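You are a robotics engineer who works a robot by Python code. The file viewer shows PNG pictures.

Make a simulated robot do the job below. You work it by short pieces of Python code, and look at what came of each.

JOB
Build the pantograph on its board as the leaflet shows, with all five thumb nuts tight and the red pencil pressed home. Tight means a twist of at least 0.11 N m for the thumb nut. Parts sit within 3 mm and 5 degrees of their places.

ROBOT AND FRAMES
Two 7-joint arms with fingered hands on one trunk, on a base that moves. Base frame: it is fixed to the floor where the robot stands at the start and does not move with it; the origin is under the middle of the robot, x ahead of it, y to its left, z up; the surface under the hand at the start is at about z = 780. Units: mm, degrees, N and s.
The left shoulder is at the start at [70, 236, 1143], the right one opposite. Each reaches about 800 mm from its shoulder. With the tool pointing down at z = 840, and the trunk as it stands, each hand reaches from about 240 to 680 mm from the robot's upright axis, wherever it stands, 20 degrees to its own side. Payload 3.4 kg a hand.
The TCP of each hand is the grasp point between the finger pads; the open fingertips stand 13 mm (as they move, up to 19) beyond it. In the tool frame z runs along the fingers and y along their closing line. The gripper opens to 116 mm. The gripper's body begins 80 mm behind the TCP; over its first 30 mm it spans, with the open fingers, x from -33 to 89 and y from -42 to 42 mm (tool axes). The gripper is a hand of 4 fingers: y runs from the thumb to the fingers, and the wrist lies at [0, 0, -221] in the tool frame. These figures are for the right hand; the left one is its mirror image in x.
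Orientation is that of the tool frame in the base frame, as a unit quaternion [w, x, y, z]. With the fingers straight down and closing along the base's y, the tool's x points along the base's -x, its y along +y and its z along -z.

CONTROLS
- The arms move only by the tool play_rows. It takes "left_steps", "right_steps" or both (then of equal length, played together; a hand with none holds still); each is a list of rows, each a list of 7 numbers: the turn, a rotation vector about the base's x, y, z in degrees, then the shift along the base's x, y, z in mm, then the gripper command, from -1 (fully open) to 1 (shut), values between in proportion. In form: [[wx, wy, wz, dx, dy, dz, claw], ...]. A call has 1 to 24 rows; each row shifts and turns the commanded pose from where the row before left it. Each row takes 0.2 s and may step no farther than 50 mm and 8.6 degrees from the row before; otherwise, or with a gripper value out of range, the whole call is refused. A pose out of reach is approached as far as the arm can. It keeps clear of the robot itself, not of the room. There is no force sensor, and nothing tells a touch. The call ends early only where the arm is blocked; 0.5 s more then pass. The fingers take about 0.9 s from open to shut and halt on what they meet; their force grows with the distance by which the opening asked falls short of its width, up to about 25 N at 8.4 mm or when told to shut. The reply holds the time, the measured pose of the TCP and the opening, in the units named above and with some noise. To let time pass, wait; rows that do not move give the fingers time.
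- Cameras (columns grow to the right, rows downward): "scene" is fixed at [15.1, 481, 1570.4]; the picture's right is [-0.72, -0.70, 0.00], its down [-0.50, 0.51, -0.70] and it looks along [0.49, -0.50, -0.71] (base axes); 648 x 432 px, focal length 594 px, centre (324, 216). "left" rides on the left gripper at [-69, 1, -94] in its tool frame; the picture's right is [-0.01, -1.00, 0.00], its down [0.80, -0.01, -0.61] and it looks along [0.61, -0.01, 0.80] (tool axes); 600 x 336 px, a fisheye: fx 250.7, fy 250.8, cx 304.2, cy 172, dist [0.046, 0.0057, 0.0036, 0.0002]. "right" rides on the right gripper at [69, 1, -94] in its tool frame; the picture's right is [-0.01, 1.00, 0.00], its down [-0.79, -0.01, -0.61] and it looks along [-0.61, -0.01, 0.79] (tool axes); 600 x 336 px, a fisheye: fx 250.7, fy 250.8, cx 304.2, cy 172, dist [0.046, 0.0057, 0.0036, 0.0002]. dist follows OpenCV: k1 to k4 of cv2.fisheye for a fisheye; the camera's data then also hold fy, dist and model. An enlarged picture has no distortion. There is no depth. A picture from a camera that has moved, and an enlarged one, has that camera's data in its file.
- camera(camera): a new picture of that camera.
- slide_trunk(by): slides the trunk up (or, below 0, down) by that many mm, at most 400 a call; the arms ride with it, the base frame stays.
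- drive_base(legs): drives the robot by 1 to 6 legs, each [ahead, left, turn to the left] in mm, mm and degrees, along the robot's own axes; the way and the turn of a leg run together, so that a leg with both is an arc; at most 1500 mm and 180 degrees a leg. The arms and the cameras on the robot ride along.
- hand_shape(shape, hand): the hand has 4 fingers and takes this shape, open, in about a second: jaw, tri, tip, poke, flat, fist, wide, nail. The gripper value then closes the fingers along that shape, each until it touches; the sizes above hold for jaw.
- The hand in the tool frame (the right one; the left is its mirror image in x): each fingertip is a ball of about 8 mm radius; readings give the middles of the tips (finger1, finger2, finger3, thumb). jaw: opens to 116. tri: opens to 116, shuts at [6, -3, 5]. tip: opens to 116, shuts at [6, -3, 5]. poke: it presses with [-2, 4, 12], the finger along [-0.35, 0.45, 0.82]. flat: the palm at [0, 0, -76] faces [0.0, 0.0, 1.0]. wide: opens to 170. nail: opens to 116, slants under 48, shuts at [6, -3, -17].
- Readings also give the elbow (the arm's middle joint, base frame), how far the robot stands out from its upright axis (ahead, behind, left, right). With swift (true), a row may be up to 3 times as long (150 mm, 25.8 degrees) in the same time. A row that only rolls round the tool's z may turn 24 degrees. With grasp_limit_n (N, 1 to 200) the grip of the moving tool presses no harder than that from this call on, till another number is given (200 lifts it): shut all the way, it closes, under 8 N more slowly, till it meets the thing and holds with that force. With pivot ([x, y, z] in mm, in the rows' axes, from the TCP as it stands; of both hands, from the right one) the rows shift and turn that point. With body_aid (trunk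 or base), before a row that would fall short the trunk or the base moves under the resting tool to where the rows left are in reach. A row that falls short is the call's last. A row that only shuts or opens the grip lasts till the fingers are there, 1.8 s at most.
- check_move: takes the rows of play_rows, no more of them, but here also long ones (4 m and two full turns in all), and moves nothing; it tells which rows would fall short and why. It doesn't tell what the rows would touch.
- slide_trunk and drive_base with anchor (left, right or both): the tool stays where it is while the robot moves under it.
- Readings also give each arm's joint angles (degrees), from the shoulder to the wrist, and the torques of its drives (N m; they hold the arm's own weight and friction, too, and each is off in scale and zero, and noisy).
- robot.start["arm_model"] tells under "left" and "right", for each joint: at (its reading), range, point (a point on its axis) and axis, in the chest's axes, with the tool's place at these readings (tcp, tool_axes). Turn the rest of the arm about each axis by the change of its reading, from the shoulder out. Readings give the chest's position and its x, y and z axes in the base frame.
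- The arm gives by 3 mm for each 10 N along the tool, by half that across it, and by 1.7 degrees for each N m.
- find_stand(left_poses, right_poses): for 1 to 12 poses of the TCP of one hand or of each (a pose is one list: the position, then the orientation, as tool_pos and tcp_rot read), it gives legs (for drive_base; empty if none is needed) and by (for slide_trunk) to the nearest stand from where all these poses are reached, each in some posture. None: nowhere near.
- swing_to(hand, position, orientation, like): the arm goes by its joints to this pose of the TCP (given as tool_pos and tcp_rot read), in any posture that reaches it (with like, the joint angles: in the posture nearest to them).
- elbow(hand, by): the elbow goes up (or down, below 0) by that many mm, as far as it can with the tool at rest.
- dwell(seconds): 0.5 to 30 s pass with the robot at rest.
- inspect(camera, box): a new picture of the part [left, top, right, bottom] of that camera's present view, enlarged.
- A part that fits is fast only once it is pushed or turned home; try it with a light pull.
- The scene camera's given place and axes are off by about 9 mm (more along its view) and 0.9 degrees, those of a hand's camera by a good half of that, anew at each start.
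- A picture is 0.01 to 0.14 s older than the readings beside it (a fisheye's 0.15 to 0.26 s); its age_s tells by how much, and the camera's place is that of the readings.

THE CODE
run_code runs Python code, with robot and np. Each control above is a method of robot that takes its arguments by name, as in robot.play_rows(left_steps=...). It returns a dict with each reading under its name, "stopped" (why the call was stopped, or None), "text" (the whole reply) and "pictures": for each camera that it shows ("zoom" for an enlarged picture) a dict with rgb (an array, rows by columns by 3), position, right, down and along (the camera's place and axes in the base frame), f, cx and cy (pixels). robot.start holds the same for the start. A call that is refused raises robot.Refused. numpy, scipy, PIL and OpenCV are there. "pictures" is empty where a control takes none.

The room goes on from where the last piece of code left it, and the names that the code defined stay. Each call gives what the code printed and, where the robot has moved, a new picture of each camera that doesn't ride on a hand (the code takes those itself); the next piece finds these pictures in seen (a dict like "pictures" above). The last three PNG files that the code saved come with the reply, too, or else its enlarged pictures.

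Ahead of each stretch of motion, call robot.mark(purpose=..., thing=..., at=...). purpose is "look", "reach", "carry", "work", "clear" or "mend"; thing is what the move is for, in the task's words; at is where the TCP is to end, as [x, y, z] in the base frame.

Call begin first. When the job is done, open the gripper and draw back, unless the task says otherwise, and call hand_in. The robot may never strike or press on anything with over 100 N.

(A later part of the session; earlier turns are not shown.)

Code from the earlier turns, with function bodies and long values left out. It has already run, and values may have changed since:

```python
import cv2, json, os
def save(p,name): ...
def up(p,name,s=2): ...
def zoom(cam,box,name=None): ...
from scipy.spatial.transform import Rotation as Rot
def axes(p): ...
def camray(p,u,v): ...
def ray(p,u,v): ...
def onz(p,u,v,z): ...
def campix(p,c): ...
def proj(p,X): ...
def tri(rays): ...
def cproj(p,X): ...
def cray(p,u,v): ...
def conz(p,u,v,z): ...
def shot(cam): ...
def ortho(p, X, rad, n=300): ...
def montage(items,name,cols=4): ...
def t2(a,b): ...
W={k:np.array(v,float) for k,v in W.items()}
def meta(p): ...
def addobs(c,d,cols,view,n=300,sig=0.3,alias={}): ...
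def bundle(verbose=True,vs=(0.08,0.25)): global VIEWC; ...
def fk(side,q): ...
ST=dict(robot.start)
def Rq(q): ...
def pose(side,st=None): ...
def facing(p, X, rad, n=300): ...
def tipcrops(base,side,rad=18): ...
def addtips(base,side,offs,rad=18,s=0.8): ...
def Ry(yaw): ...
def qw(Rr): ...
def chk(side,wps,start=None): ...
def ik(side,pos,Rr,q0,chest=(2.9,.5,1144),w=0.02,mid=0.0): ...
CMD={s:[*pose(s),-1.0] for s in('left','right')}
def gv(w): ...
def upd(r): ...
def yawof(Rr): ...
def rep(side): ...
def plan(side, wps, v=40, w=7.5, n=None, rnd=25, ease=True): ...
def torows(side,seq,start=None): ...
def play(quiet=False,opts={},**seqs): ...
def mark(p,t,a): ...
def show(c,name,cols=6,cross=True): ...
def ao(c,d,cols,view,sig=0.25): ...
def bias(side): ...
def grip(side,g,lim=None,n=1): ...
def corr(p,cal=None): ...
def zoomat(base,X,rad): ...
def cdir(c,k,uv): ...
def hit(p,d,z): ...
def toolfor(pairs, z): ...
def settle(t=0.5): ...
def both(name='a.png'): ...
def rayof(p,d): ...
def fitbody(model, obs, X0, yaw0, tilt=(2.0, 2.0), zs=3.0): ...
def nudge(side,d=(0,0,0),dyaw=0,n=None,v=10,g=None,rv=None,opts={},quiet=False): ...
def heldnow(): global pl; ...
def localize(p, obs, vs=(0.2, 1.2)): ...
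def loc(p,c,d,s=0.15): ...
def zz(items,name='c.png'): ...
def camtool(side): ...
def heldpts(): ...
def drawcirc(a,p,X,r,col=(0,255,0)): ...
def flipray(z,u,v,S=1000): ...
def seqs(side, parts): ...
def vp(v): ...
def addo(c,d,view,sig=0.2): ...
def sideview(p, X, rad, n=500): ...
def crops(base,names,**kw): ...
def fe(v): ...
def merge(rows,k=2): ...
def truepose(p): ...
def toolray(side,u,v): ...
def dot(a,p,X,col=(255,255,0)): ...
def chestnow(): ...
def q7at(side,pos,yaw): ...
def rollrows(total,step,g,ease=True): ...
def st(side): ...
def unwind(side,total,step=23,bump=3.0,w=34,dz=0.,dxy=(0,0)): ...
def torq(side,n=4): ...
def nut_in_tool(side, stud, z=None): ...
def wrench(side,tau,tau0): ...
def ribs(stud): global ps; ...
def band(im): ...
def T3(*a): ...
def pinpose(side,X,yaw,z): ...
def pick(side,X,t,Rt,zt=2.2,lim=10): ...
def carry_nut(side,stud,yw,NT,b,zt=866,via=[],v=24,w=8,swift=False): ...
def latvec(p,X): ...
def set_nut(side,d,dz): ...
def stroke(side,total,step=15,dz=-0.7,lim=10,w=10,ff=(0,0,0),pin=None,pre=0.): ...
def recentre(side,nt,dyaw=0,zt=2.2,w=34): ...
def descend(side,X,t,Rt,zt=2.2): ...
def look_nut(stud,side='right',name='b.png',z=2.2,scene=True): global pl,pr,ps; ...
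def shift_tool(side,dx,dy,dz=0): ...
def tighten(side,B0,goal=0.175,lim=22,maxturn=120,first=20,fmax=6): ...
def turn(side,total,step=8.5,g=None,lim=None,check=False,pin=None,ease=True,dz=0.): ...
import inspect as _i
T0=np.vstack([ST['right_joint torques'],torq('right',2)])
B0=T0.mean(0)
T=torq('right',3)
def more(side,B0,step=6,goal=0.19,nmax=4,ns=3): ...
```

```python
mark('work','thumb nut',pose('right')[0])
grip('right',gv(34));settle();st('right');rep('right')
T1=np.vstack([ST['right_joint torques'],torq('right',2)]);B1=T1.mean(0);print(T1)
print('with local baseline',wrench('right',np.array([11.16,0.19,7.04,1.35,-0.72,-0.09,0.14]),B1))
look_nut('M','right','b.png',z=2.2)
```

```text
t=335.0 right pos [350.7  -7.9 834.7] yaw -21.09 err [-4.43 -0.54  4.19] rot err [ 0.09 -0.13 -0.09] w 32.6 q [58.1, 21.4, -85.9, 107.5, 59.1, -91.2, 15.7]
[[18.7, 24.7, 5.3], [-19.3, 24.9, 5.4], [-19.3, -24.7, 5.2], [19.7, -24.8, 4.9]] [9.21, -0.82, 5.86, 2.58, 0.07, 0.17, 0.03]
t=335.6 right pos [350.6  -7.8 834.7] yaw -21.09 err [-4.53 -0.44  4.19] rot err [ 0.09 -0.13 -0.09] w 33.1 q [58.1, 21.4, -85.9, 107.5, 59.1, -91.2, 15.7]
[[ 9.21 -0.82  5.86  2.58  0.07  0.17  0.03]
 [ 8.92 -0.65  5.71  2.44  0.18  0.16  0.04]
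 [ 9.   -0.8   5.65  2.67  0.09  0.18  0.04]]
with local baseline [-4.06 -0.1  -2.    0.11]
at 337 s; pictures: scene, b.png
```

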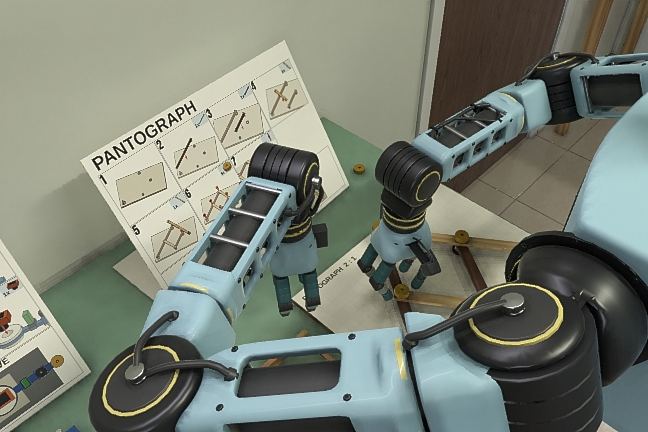

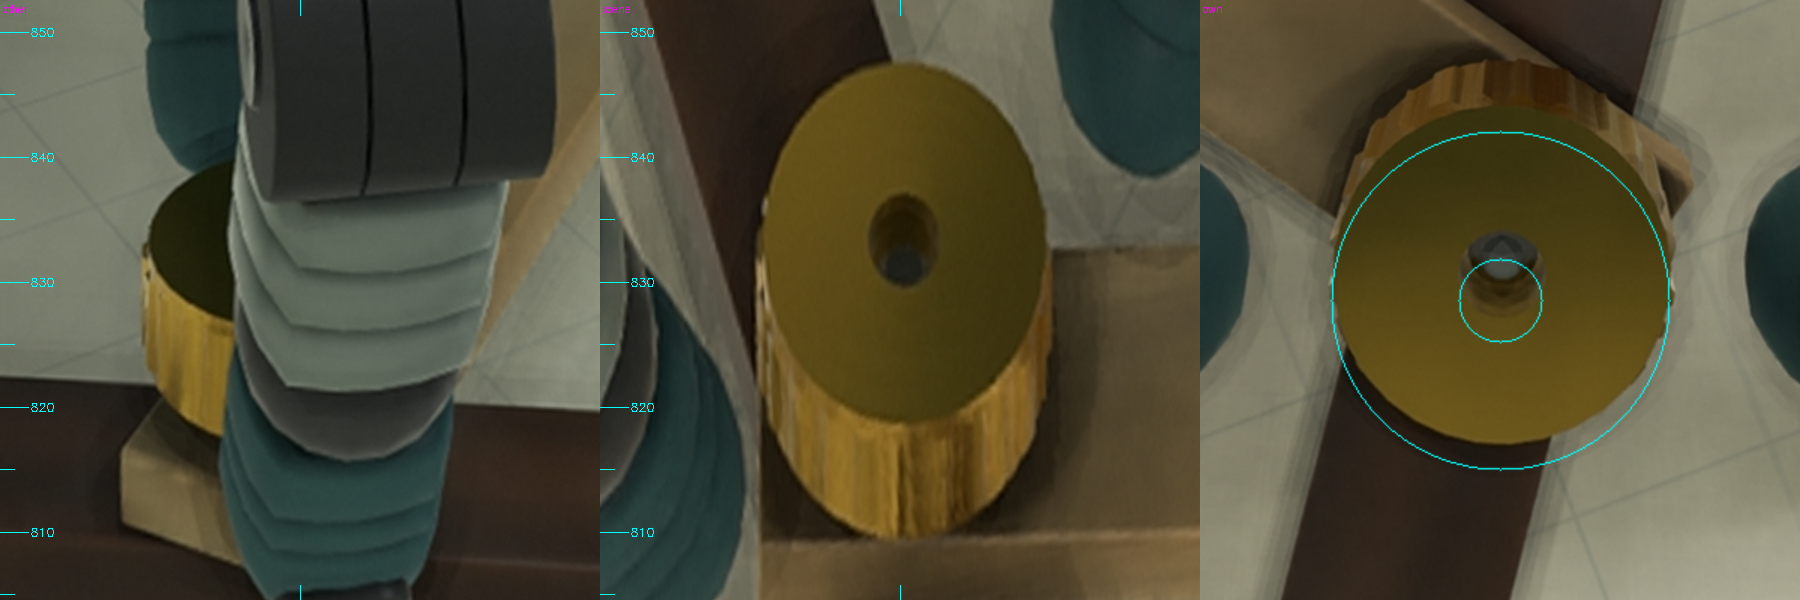

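```python
mark('work','thumb nut',pose('right')[0])
recentre('right',np.array([20.6,0.1,2.0]))
T1=np.vstack([ST['right_joint torques'],torq('right',1)]);B1=(T1.sum(0)+B1*2)/4;B1[:6]=T1.mean(0)[:6]
c=CMD['right'];play(quiet=True,opts=dict(grasp_limit_n=25),right=[[c[0],c[1],gv(10)]]);print('grip',wrench('right',ST['right_joint torques'],B1))
more('right',B1,step=7,nmax=4,goal=0.185)
look_nut('M','right','b.png',z=2.2)
```

```text
t=337.5 right pos [350.5  -7.  835.7] yaw -21.09 err [-3.17 -0.31  4.99] rot err [ 0.09 -0.13 -0.09] w 33.1 q [58.0, 21.3, -86.0, 107.8, 59.1, -91.3, 16.0]
[[18.7, 24.7, 5.3], [-19.3, 24.9, 5.4], [-19.3, -24.7, 5.2], [19.7, -24.8, 4.9]] [8.95, -1.35, 5.85, 2.45, 0.09, 0.13, 0.04]
grip [-2.62 -0.48 -1.3  -0.06]
0 [-2.84 -0.61 -2.17  0.04] [0.09 0.08 0.05] [18.3, 16.4, 3.4] [19.2, -15.9, 3.2]
1 [-2.12 -1.26 -1.92  0.16] [0.19 0.17 0.18] [18.3, 16.4, 3.4] [18.5, -15.8, 3.8]
2 [-0.85 -0.96 -1.65  0.23] [0.25 0.27 0.27] [18.3, 16.4, 3.4] [18.5, -15.8, 3.8]
at 345 s; pictures: scene, b.png
```

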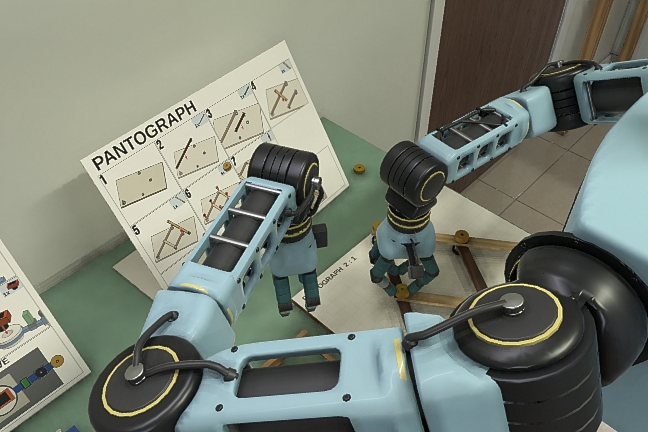

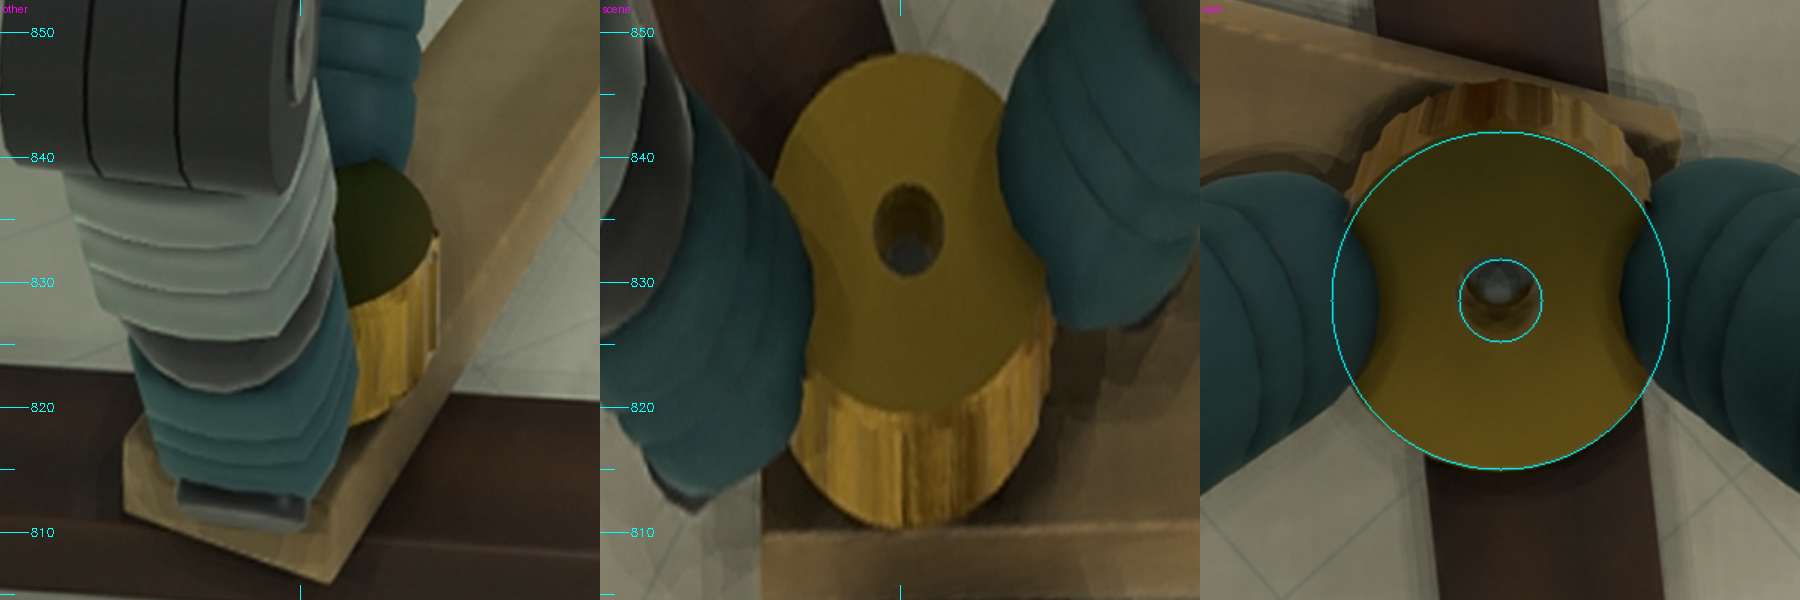

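```python
mark('clear','thumb nut',pose('right')[0])
grip('right',gv(34));settle()
pr=shot('right');ps=shot('scene');pl=shot('left')
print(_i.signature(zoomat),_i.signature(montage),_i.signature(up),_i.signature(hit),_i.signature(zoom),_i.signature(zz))
X=np.array([590,-200,800.])
z1=zoomat(ps,X,90);z2=zoomat(pr,X,90)
from PIL import Image
Image.fromarray(np.asarray(z1['rgb']).astype(np.uint8)).save('a.png');Image.fromarray(np.asarray(z2['rgb']).astype(np.uint8)).save('b.png');Image.fromarray(np.asarray(pr['rgb']).astype(np.uint8)).resize((1200,672)).save('c.png')
print(z1['rgb'].shape,z2['rgb'].shape)
```

```text
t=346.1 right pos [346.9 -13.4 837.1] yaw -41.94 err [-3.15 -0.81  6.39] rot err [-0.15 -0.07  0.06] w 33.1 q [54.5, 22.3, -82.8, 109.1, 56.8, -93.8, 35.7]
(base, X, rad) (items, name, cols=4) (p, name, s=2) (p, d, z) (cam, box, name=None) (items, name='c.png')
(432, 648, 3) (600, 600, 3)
at 347 s; pictures: scene, a.png, b.png, c.png
```

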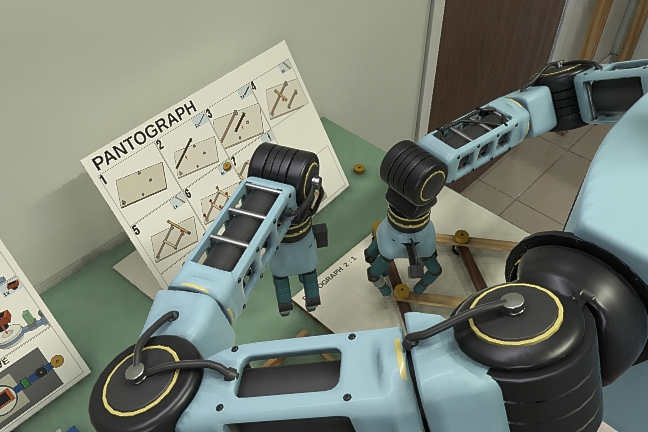

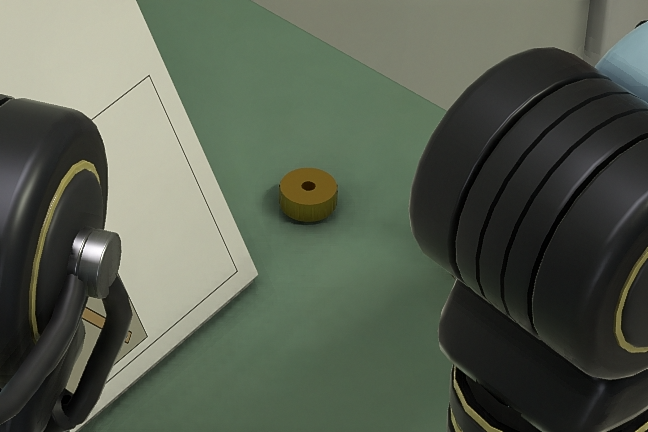

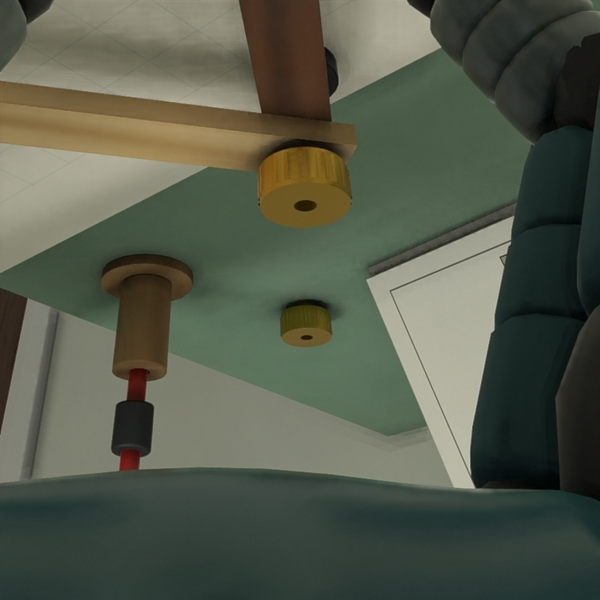

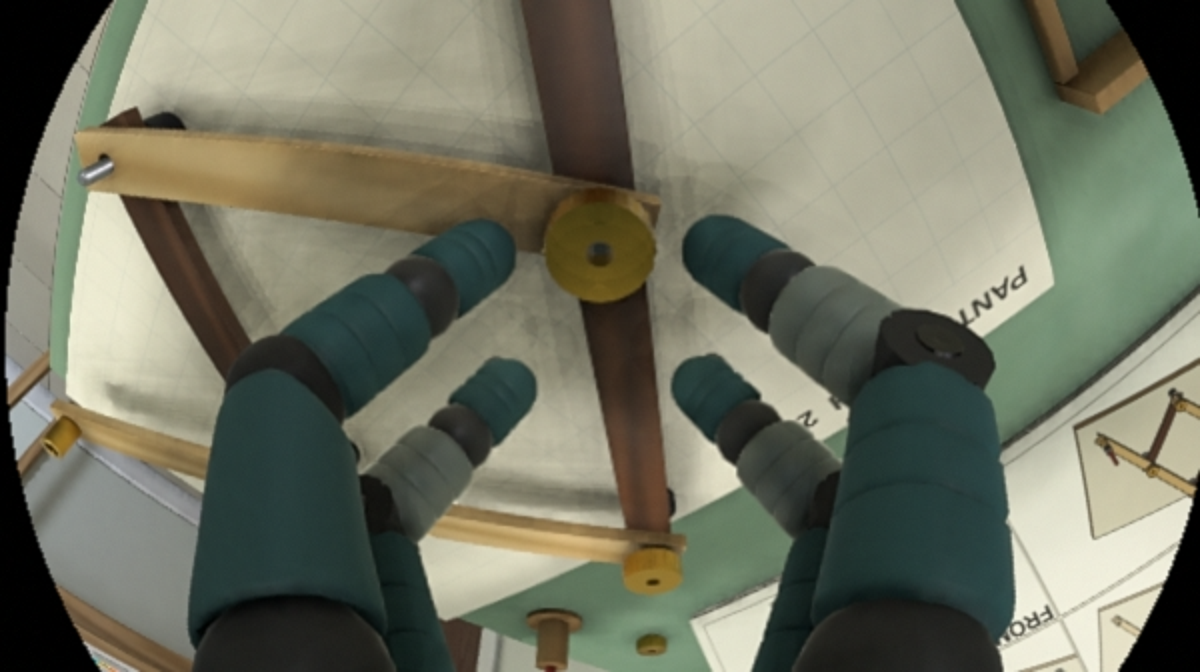

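```python
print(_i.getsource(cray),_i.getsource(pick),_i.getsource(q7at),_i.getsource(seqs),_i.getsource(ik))
def TT(*a):
    X,e=tri([cray(p,*uv) if len(_i.signature(cray).parameters)>2 else cray(p,uv) for p,uv in a]);print(X,np.round(e,2));return X
TT((z1,(308,186)),(z2,(306,337)))
LC=TT((z1,(258,274.5)),(z2,(367,278)))
```

```text
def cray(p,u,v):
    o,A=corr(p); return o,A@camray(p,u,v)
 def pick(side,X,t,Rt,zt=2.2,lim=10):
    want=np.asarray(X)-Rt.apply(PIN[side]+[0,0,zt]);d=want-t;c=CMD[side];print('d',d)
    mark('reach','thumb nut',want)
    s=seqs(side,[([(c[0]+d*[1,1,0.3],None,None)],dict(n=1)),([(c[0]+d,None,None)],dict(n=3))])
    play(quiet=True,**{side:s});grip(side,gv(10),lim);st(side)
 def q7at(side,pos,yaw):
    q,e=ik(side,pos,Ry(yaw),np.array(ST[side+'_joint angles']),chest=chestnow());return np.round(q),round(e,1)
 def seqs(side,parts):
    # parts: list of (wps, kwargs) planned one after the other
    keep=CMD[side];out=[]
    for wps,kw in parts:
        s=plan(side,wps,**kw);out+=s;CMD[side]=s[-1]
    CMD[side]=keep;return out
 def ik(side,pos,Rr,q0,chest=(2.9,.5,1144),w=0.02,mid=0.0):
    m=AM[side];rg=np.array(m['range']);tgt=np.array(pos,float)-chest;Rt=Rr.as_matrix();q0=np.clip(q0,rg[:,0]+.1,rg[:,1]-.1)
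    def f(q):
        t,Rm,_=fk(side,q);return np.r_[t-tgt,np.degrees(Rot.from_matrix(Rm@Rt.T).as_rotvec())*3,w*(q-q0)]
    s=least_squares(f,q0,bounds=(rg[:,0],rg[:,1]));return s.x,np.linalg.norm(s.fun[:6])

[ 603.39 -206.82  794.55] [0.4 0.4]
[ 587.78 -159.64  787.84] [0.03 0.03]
at 347 s; pictures: none, as the robot has not moved
```

```python
oc,Ac=camtool('right')
def onx(uv,x):
    d=Ac@camray(pr,uv[0]/2,uv[1]/2);return oc+d*(x-oc[0])/d[0]
for nm,x,pts in [('f1',19,[(718,250),(778,290),(935,372),(900,660)]),('th',19,[(480,252),(420,293),(283,385),(290,660)]),('f2',-19,[(703,385),(748,432),(838,508)]),('f3',-19,[(505,388),(462,432),(372,508)])]:
    print(nm,[np.round(onx(p,x),1).tolist() for p in pts])
# angular radii
for nm,a,b,x in [('dist',(742,320),(812,258),19),('mid',(875,375),(995,365),19),('prox',(815,600),(1012,600),19)]:
    A_=onx(((a[0]+b[0])/2,(a[1]+b[1])/2),x);r=np.linalg.norm(A_-oc);da=camray(pr,a[0]/2,a[1]/2);db=camray(pr,b[0]/2,b[1]/2)
    print(nm,r*np.sin(np.arccos(da@db/np.linalg.norm(da)/np.linalg.norm(db))/2))
```

```text
f1 [[19.0, 25.2, 6.1], [19.0, 33.5, -10.7], [19.0, 53.8, -35.7], [19.0, 28.9, -77.2]]
th [[19.0, -26.0, 7.7], [19.0, -34.5, -9.1], [19.0, -50.7, -36.0], [19.0, -29.6, -77.2]]
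f2 [[-19.0, 25.3, 6.2], [-19.0, 33.5, -10.8], [-19.0, 48.5, -33.9]]
f3 [[-19.0, -25.5, 6.3], [-19.0, -33.6, -9.3], [-19.0, -49.3, -32.3]]
dist 8.830245339097607
mid 9.908656605480633
prox 10.195710225105993
at 347 s; pictures: none, as the robot has not moved
```

```python
def handpts(w=34):
    P=[]
    h=w/2+8
    ch=[(h,5,8),(h+8.5,-10,9),(h+25*.9+2.5,-34,11),(29,-77,12)]
    for x in(19,-19):
        for s in(1,-1):
            for a,b in zip(ch[:-1],ch[1:]):
                for u in np.linspace(0,1,6): P.append([x,s*(a[0]+(b[0]-a[0])*u),a[1]+(b[1]-a[1])*u,a[2]+(b[2]-a[2])*u,0])
    for z in np.arange(-78,-124,-9):
        for x in np.linspace(-33,33,9):
            for y in(-42,42): P.append([x,y,z,0,1])
        for y in np.linspace(-42,42,11):
            for x in(-33,33): P.append([x,y,z,0,1])
    for z in(-85,-100,-115):
        for x in np.linspace(55,97,7):
            for y in np.linspace(-25,25,7): P.append([x,y,z,0,2])
    for z in np.arange(-130,-280,-15): P.append([0,0,z,50,3])
    return np.array(P,float)
L0=np.array([589.3,-161,785.8]);LU=np.array([740,-151,1044.])-L0;LH=np.linalg.norm(LU);LU/=LH
LY=np.array([-0.065,1,0]);LY-=LU*(LY@LU);LY/=np.linalg.norm(LY);LN=np.cross(LY,LU)
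if LN[0]<0: LN=-LN
def dleaf(X):
    d=X-L0;a=np.stack([d@LU,d@LY,d@LN],-1);return np.linalg.norm(a-np.clip(a,[0,0,0],[LH,400,5]),axis=-1)
def dpen(X):
    r=np.linalg.norm(X[...,:2]-W['pen'][:2],axis=-1);z=X[...,2];o=[]
    for rr,z0,z1_ in[(3.5,780,875),(7,827,843),(9,780,816),(16,780,785)]:
        o.append(np.hypot(np.maximum(r-rr,0),np.maximum(np.maximum(z0-z,z-z1_),0)))
    return np.min(o,0)
def clear(t,R,w=34):
    H=handpts(w);X=t+R.apply(H[:,:3]);a=dleaf(X)-H[:,3];b=dpen(X)-H[:,3]
    return a.min(),int(H[a.argmin(),4]),b.min(),int(H[b.argmin(),4])
for px,tilt in[(19,0),(19,10),(19,15),(-19,0)]:
    print('pair',px,'tilt',tilt)
    for yaw in range(0,360,10):
        R=Ry(yaw)*Rot.from_euler('y',-tilt,degrees=True)
        t=W['n5']-R.apply([px,0,2.2]);c=[clear(t+[0,0,dz],R,30) for dz in(0,10,20,35,50)]
        a=min(x[0] for x in c);b=min(x[2] for x in c)
        if min(a,b)>1: print(' ',yaw,np.round([a,b],1),np.round(c[0],1),'idle dz',np.round(R.apply([-2*px,0,0])[2],1))
```

```text
pair 19 tilt 0
  190 [ 1.9 19.3] [ 1.9  0.  19.3  0. ] idle dz 0.0
  200 [ 2.3 25. ] [ 2.9  2.  25.   0. ] idle dz 0.0
  270 [10.8 12.2] [10.8  2.  12.2  0. ] idle dz 0.0
  280 [19.5 16.7] [19.5  2.  16.7  0. ] idle dz 0.0
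  290 [23.  15.1] [23.   1.  15.1  0. ] idle dz 0.0
  300 [15.9 16.9] [18.   1.  16.9  0. ] idle dz 0.0
  310 [ 8.7 21.7] [13.1  0.  21.7  0. ] idle dz 0.0
  320 [ 2.4 28.4] [ 6.1  0.  28.4  0. ] idle dz 0.0
pair 19 tilt 10
  90 [ 3.8 17.3] [ 7.1  0.  17.3  0. ] idle dz 6.6
  270 [ 2.5 10.6] [ 2.5  2.  10.6  0. ] idle dz 6.6
  280 [14.6 18.4] [14.6  1.  18.4  0. ] idle dz 6.6
  290 [10.3 15.6] [10.3  1.  15.6  0. ] idle dz 6.6
  300 [10.3 14.8] [10.5  1.  14.8  0. ] idle dz 6.6
  310 [ 3.6 17.5] [ 5.3  0.  17.5  0. ] idle dz 6.6
pair 19 tilt 15
  80 [ 2.  20.1] [ 2.   0.  20.1  0. ] idle dz 9.8
  90 [ 4.2 15.5] [ 8.7  0.  15.5  0. ] idle dz 9.8
  280 [ 7.3 16.7] [ 7.3  1.  16.7  0. ] idle dz 9.8
  290 [ 4.8 16.2] [ 4.8  1.  16.2  0. ] idle dz 9.8
  300 [ 5.9 14.2] [ 5.9  0.  14.2  0. ] idle dz 9.8
  310 [ 1.2 15.7] [ 1.7  0.  15.7  0. ] idle dz 9.8
pair -19 tilt 0
  10 [1.9 4.7] [1.9 0.  4.7 2. ] idle dz 0.0
  20 [7.5 4.7] [7.5 0.  4.7 2. ] idle dz 0.0
  30 [12.9  4.7] [12.9  0.   4.7  2. ] idle dz 0.0
  40 [18.1  4.7] [18.1  0.   4.7  2. ] idle dz 0.0
  50 [22.9 13. ] [22.9  0.  13.   0. ] idle dz 0.0
  60 [27.5  6.2] [27.5  0.   6.2  0. ] idle dz 0.0
  70 [31.8  1.9] [31.8  0.   1.9  0. ] idle dz 0.0
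  80 [35.9  4.5] [35.9  0.   4.5  0. ] idle dz 0.0
  90 [36.5 12.2] [36.5  1.  12.2  0. ] idle dz 0.0
  100 [29.6 16.7] [29.6  1.  16.7  0. ] idle dz 0.0
  110 [23.  15.1] [23.   1.  15.1  0. ] idle dz 0.0
  120 [15.9 16.9] [18.   1.  16.9  0. ] idle dz 0.0
  130 [ 8.7 21.7] [13.1  0.  21.7  0. ] idle dz 0.0
  140 [ 2.4 28.4] [ 6.1  0.  28.4  0. ] idle dz 0.0
at 347 s; pictures: none, as the robot has not moved
```

```python
yw=-73;b=np.array([-4,0,3.5])
tg=pinpose('right',W['n5'],yw,813);print(tg,q7at('right',tg,yw))
c=CMD['right'][0]
s=seqs('right',[([(c+[0,0,22],None,None)],dict(n=2)),([(np.r_[c[:2]+[12,-8],868],None,None),([575,-175,880],yw,None),(np.r_[(tg-b)[:2],868],yw,None),(tg-b,yw,None)],dict(v=32,w=7,rnd=22))])
print(len(s),robot.check_move(right_steps=torows('right',s))['text'])
for p,R,g in s: print(np.round(p),round(yawof(R)),np.round(clear(p+b,R),1))
print(robot.check_move(right_steps=torows('right',s+[[tg-b-[0,0,19],Ry(yw),gv(34)]]))['text'])
```

```text
[ 610.4  -226.32  813.  ] (array([ 66.,  17., -71.,  37.,  67., -79.,   1.]), np.float64(0.1))
17 every row is in reach
right fingertips at the last pose, as now bent (base frame): [[630.0, -202.0, 810.0], [641.0, -238.0, 810.0], [594.0, -253.0, 809.0], [582.0, -217.0, 809.0]]
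[350. -13. 842.] -42 [195.4   0.  248.4   0. ]
[350. -13. 853.] -42 [200.6   0.  251.    0. ]
[359. -19. 863.] -42 [198.4   0.  241.6   0. ]
[379. -33. 869.] -45 [184.    0.  218.8   0. ]
[404. -51. 870.] -48 [163.6   0.  191.1   0. ]
[428. -69. 872.] -52 [143.5   0.  163.8   0. ]
[453. -86. 873.] -55 [123.5   0.  136.9   0. ]
[ 477. -104.  874.] -59 [103.6   0.  110.4   0. ]
[ 502. -122.  876.] -62 [84.   0.  84.2  0. ]
[ 526. -140.  877.] -66 [64.5  0.  59.7  0. ]
[ 551. -157.  879.] -69 [45.3  0.  39.1  0. ]
[ 574. -176.  879.] -73 [31.5  0.  27.3  0. ]
[ 593. -199.  874.] -73 [17.7  0.  24.   0. ]
[ 611. -221.  868.] -73 [22.2  0.  28.8  0. ]
[ 614. -226.  843.] -73 [25.6  0.  17.2  0. ]
[ 614. -226.  820.] -73 [26.6  0.  16.7  0. ]
[ 614. -226.  810.] -73 [26.7  1.  13.5  0. ]
every row is in reach
right fingertips at the last pose, as now bent (base frame): [[630.0, -202.0, 791.0], [641.0, -238.0, 791.0], [594.0, -253.0, 790.0], [582.0, -217.0, 790.0]]
at 347 s; pictures: scene
```

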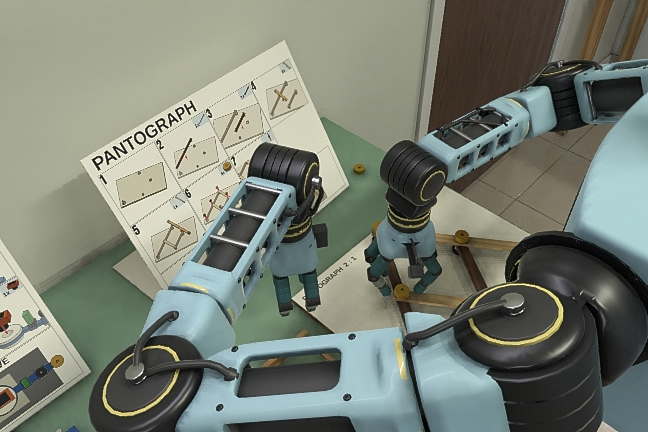

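```python
s=seqs('right',[([(c+[0,0,22],None,None)],dict(n=2)),([(np.r_[c[:2]+[12,-8],868],None,None),([562,-188,892],yw,None),(np.r_[(tg-b)[:2],880],yw,None),(tg-b,yw,None)],dict(v=32,w=7,rnd=22))])
print(len(s),robot.check_move(right_steps=torows('right',s))['text'][:30],np.min([clear(p+b,R) for p,R,g in s],0))
mark('reach','thumb nut',tg)
play(quiet=True,right=s);settle();rep('right');st('right')
pr=shot('right');ps=shot('scene');up(pr,'a.png')
cr=crops(pr,['n5','pen','NA','cFR','NB']);show(cr,'b.png',5)
```

```text
17 every row is in reach
right fi [25.65  0.   13.53  0.  ]
t=351.7 right pos [ 610.7 -227.9  813. ] yaw -73.01 err [-3.7  -1.58  3.5 ] rot err [-0.07 -0.09 -0.01] w 33.5 q [65.1, 18.1, -67.3, 38.6, 64.1, -80.1, 1.2]
[[18.5, 25.6, 4.0], [-18.6, 25.0, 4.2], [-18.9, -24.9, 4.3], [18.0, -25.2, 4.7]] [14.06, 0.77, 3.8, 1.89, 0.07, 0.11, 0.03]
at 352 s; pictures: scene, a.png, b.png
```

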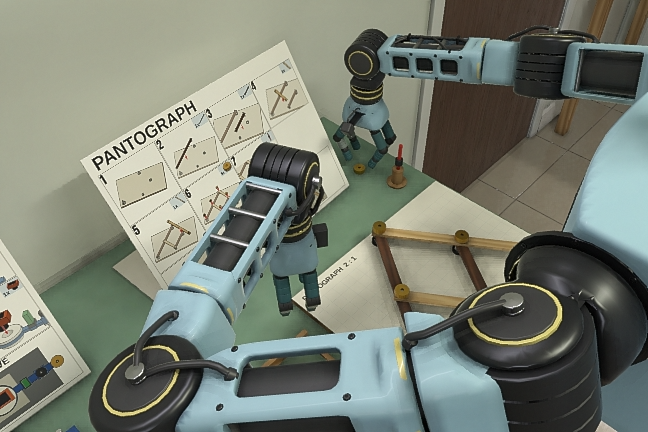

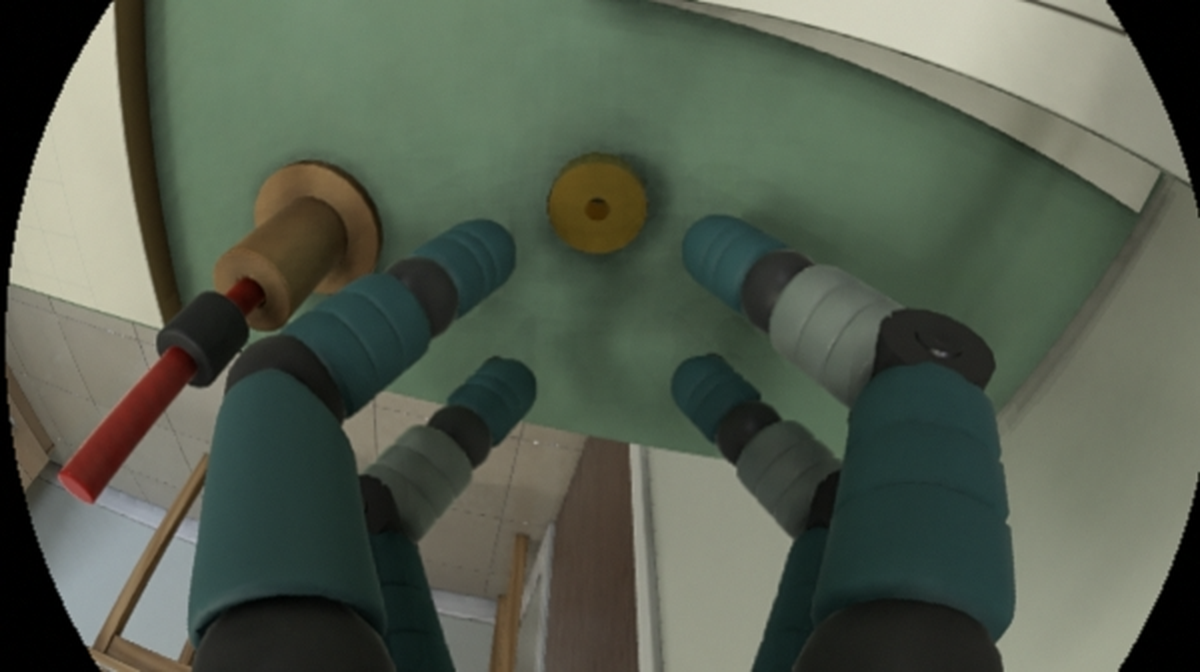

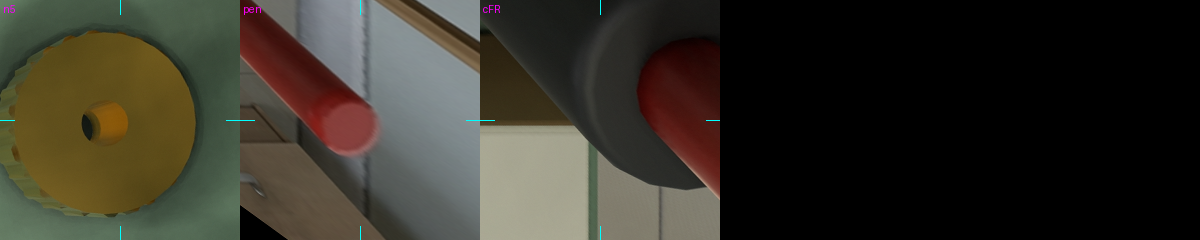

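```python
loc(pr,cr,dict(n5=(105,122.5),pen=(351,128)))
t,Rt=truepose(pr)
pv=sideview(pr,np.r_[W['pen'][:2],835],50,800);pv2=sideview(ps,np.r_[W['pen'][:2],835],50,800)
montage([(pv,'right'),(pv2,'scene')],'a.png',2)
descend('right',W['n5'],t,Rt)
pr=shot('right');montage([(cv2.resize(nut_in_tool('right','T',z=2.2),(600,600)),'own')],'b.png',1)
```

```text
view [-0.08  0.01 -0.   -0.25  1.24  1.36] res [0.03 0.02]
right true [ 611.9  -229.5   813.19] true-cmd [-2.5  -3.19  3.69] [-0.14  0.08  0.04] true-read [ 1.2  -1.6   0.19]
d [ -1.48   3.2  -18.43]
t=353.4 right pos [ 611.  -224.1  794. ] yaw -73.01 err [-1.93 -0.98  2.93] rot err [-0.07 -0.09 -0.01] w 33.5 q [64.3, 15.5, -67.4, 34.1, 63.6, -77.7, -0.4]
[[18.5, 25.6, 4.0], [-18.6, 25.0, 4.2], [-18.9, -24.9, 4.3], [18.0, -25.2, 4.7]] [14.39, 1.04, 3.39, 2.39, 0.11, 0.18, -0.02]
at 353 s; pictures: scene, a.png, b.png
```

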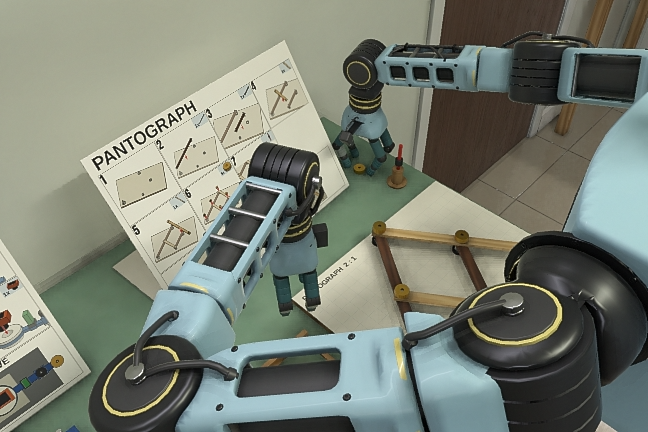

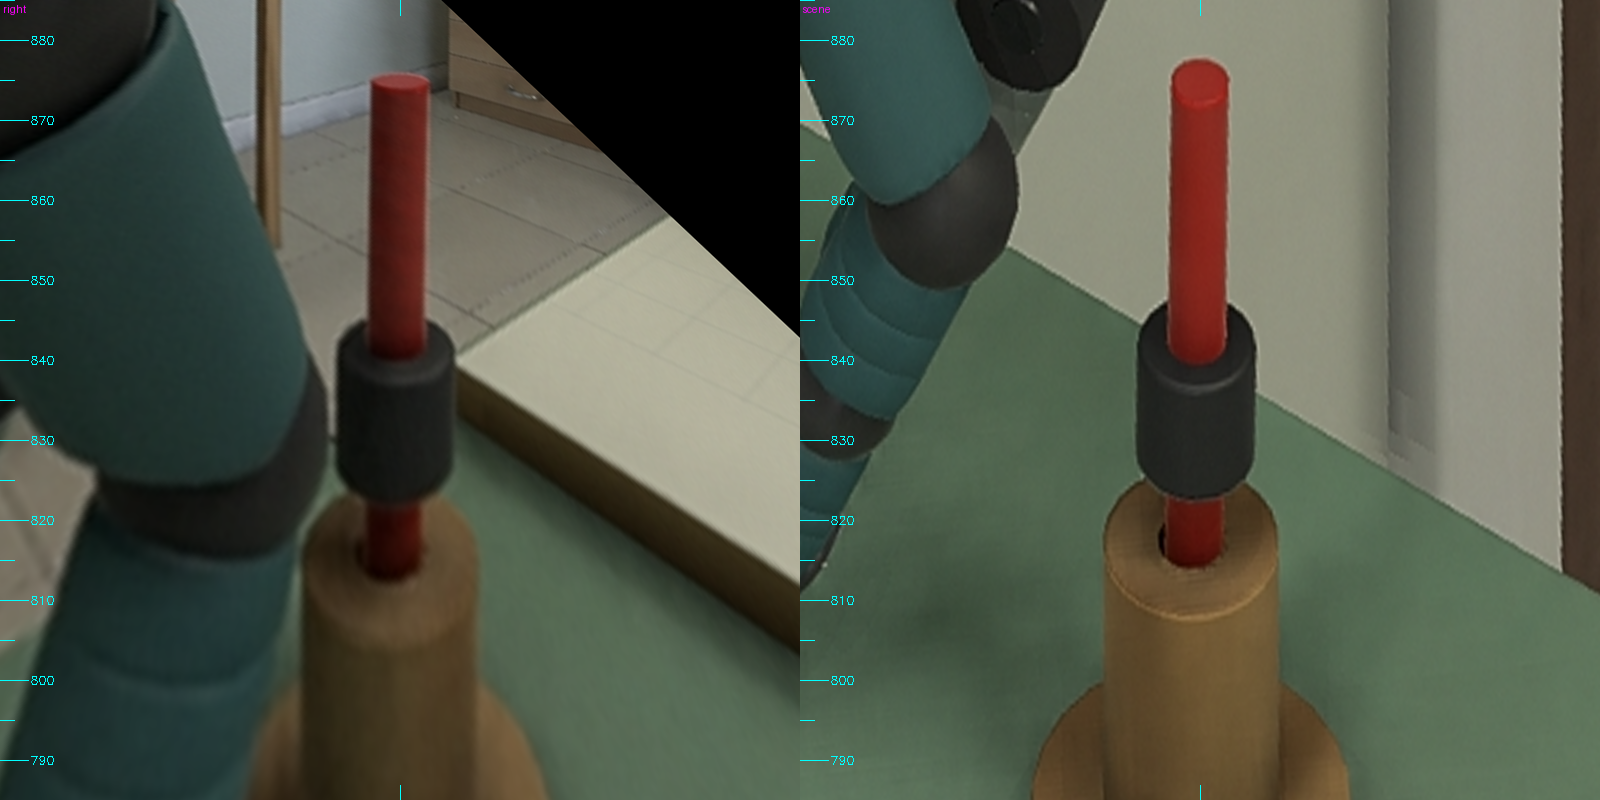

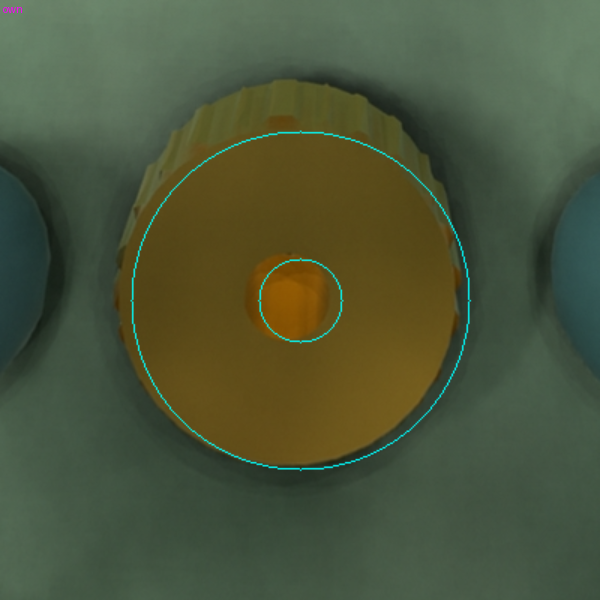

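```python
mark('reach','thumb nut',pose('right')[0])
grip('right',gv(10),10);settle();st('right')
pr=shot('right');montage([(cv2.resize(nut_in_tool('right','T',z=2.2),(600,600)),'own')],'b.png',1)
ch=chestnow();print(ch)
for dz in(0,100,190):
  for yaw in(-73,-39,50,100,141,170):
    p=pinpose('right',W['T'],yaw,838)
    q,e=ik('right',p,Ry(yaw),np.array([50,18,-85,115,55,-90,-(yaw-0)]),chest=np.array(ch)+[0,0,dz]);print(dz,yaw,np.round(q),round(e,1))
```

```text
t=354.4 right pos [ 611.  -224.1  793.9] yaw -73.01 err [-1.93 -0.98  2.83] rot err [-0.07 -0.09 -0.01] w 16.6 q [64.3, 15.5, -67.4, 34.1, 63.6, -77.7, -0.4]
[[18.8, 17.2, 4.0], [-19.5, 6.3, 1.1], [-18.4, -5.5, 0.0], [18.0, -15.7, 3.9]] [14.22, 0.35, 3.58, 1.87, 0.09, 0.18, -0.01]
[   3.7    0.1 1202. ]
0 -73 [ 48.  43. -91. 141.  47. -94.  79.] 0.0
0 -39 [ 48.  42. -90. 138.  49. -95.  44.] 0.0
0 50 [ 48.  35. -90. 135.  49. -97. -42.] 0.0
0 100 [ 47.  33. -92. 137.  47. -98. -89.] 0.0
0 141 [  47.   35.  -93.  139.   46.  -98. -129.] 0.0
0 170 [  46.   37.  -94.  141.   45.  -98. -158.] 0.0
100 -73 [ 41.  41. -99. 125.  36. -81.  75.] 0.0
100 -39 [ 42.  40. -98. 123.  37. -81.  40.] 0.0
100 50 [ 42.  34. -98. 121.  37. -83. -47.] 0.0
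100 100 [  41.   33. -100.  122.   36.  -84.  -94.] 0.0
100 141 [  40.   34. -101.  124.   34.  -84. -134.] 0.0
100 170 [  40.   36. -101.  125.   33.  -84. -163.] 0.0
190 -73 [  35.   35. -102.  107.   30.  -68.   72.] 0.0
190 -39 [  36.   34. -102.  105.   32.  -69.   37.] 0.0
190 50 [  36.   29. -102.  102.   32.  -70.  -50.] 0.0
190 100 [  35.   28. -103.  104.   30.  -71.  -98.] 0.0
190 141 [  34.   30. -104.  105.   28.  -71. -137.] 0.0
190 170 [  34.   31. -104.  107.   28.  -71. -166.] 0.0
at 355 s; pictures: scene, b.png
```

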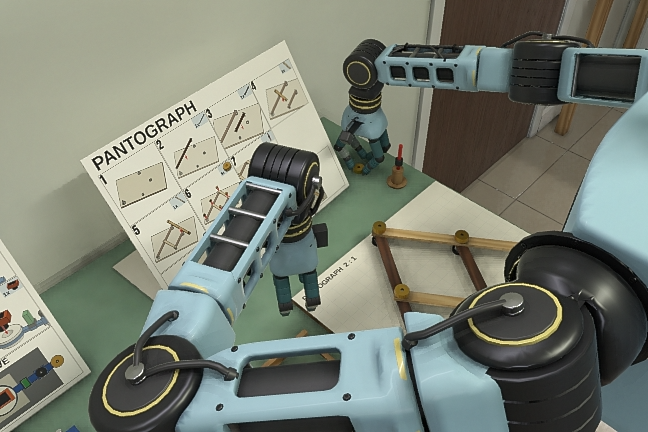

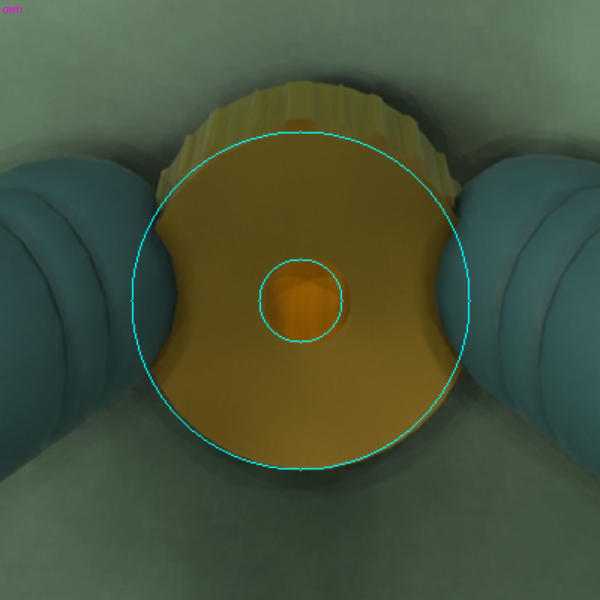

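```python
mark('carry','thumb nut',pose('right')[0]+[0,0,116])
nudge('right',(0,0,16),n=2,quiet=True)
p0=pose('right')[0].copy();l0=pose('left')[0].copy()
r=upd(robot.slide_trunk(by=100));print(r['stopped'])
for s_ in CMD: CMD[s_][0]=CMD[s_][0]+[0,0,100]
settle();rep('right');rep('left');print(pose('right')[0]-p0,pose('left')[0]-l0,chestnow())
pr=shot('right');pl=shot('left');ps=shot('scene');up(pl,'a.png');up(pr,'c.png')
cl=crops(pl,['cFL','cNR','cFR','T','NB','S','NA','NP']);show(cl,'b.png',4)
```

```text
None
t=358.3 right pos [ 610.3 -223.9  909.9] yaw -73.01 err [-2.63 -0.78  2.83] rot err [-0.07 -0.09 -0.01] w 15.8 q [65.6, 18.5, -70.3, 39.6, 66.4, -79.2, 2.4]
t=358.3 left pos [415.5 148.4 995.2] yaw 56.21 err [ 0.5 -1.6  0.2] rot err [-0.15  0.05  0.21] w 35.4 q [67.9, 46.7, -80.9, 114.0, -106.6, 89.5, 32.3]
[ 1.1  0.3 98.7] [  0.9   0.2 100.1] [   5.8    0.2 1303.4]
at 358 s; pictures: scene, a.png, c.png, b.png
```

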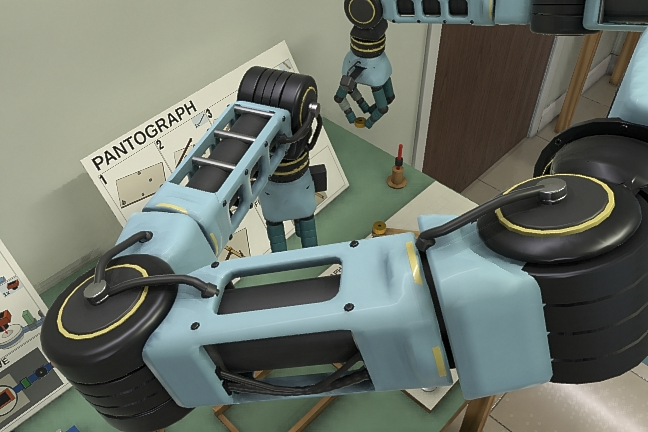

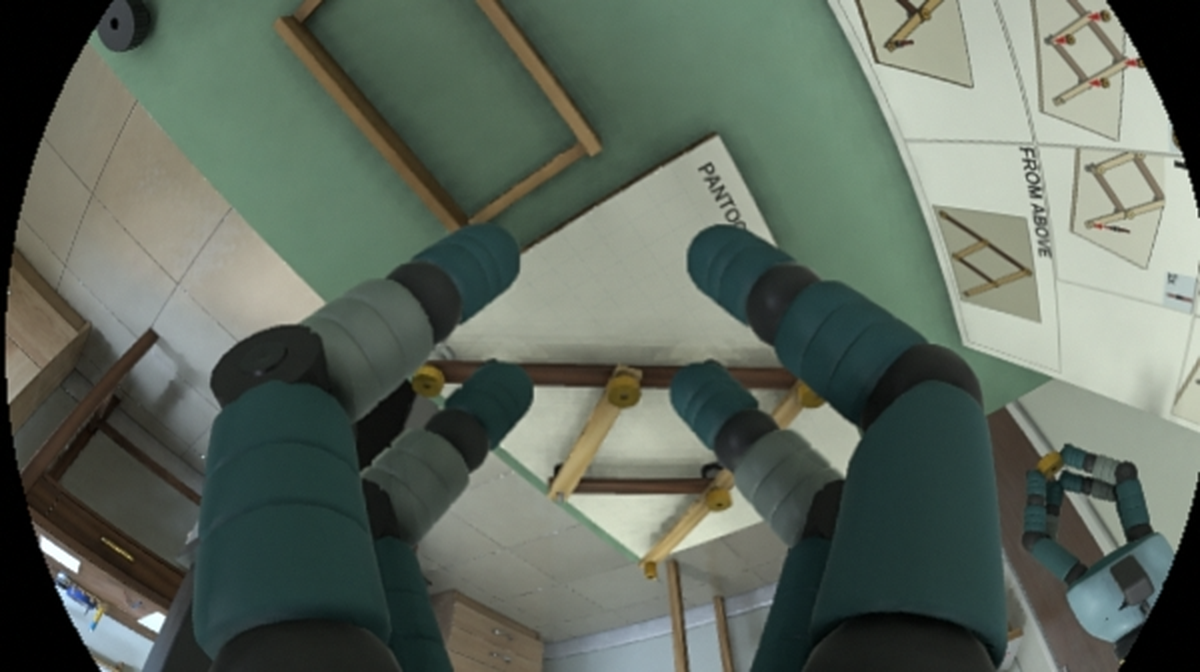

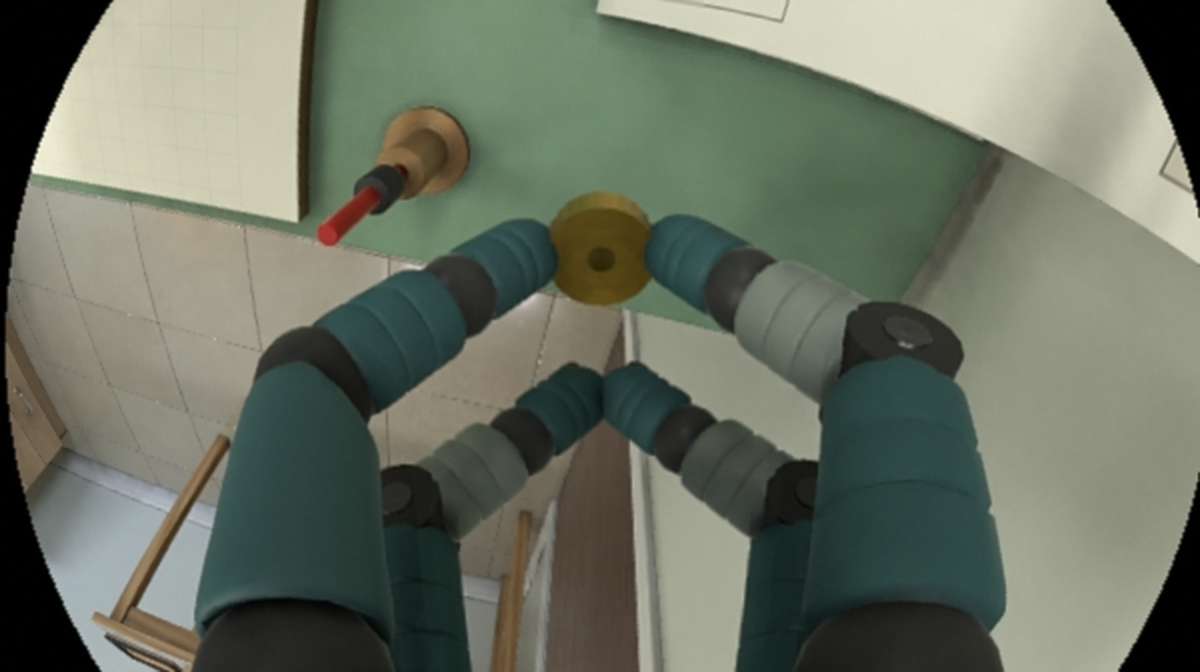

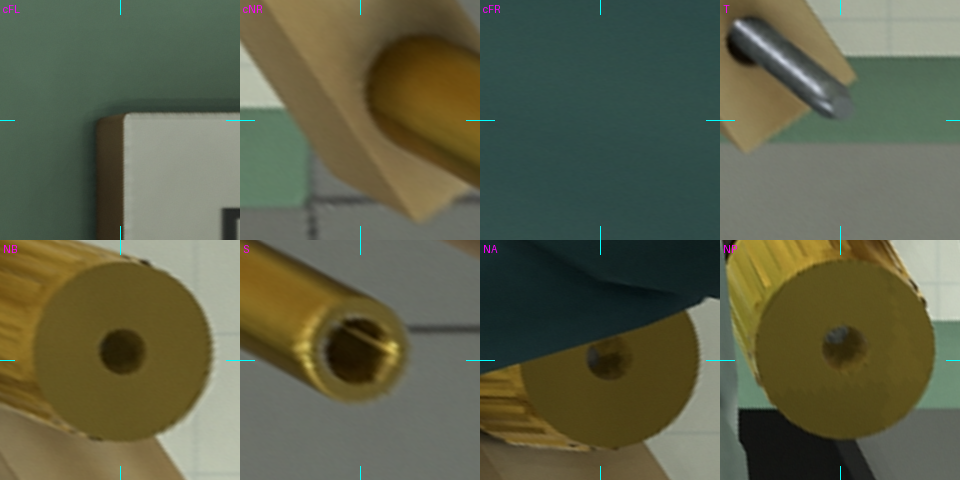

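```python
yw=143;NT=np.array([19.0,0.4,2.3]);b=np.array([-3,0,4.])
tg=W['T']+[0,0,48]-Ry(yw).apply(NT);c=CMD['right'][0];print(tg)
mid=c+(tg-b-c)*.5;mid[2]=905
s=plan('right',[(mid,35,None),(tg-b,yw,None)],v=26,w=12,rnd=20)
print(len(s),robot.check_move(right_steps=torows('right',s))['text'],np.min([clear(p+b,R) for p,R,g in s],0))
ck=robot.check_move(right_steps=torows('right',s))['text']
if ck.startswith('every'):
    mark('carry','thumb nut',tg)
    play(quiet=True,opts=dict(swift=True),right=s);settle();rep('right');st('right')
    pr=shot('right');pl=shot('left');up(pr,'a.png')
    cr=crops(pr,['T','cNL','NP','NB','S','cFL']);cl=crops(pl,['T','cFL','NP','NB'])
    show({**{'r'+k:v for k,v in cr.items()},**{'l'+k:v for k,v in cl.items()}},'b.png',5)
```

```text
[202.57 -68.44 880.8 ]
20 every row is in reach
right fingertips at the last pose, as now bent (base frame): [[207.0, -94.0, 877.0], [183.0, -63.0, 880.0], [190.0, -53.0, 880.0], [226.0, -67.0, 877.0]] [35.69  0.   23.72  0.  ]
t=364.0 right pos [201.4 -69.  879.7] yaw 142.80 err [-4.17 -0.56  2.9 ] rot err [ 0.11 -0.04 -0.2 ] w 15.6 q [59.6, 31.6, -113.2, 131.5, 43.9, -81.2, -123.5]
[[20.2, 15.7, 3.6], [-19.5, 6.3, 1.1], [-18.4, -5.5, 0.0], [17.9, -16.5, 5.6]] [5.99, 0.1, 3.99, 3.88, 0.03, 0.11, -0.03]
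at 364 s; pictures: scene, a.png, b.png
```

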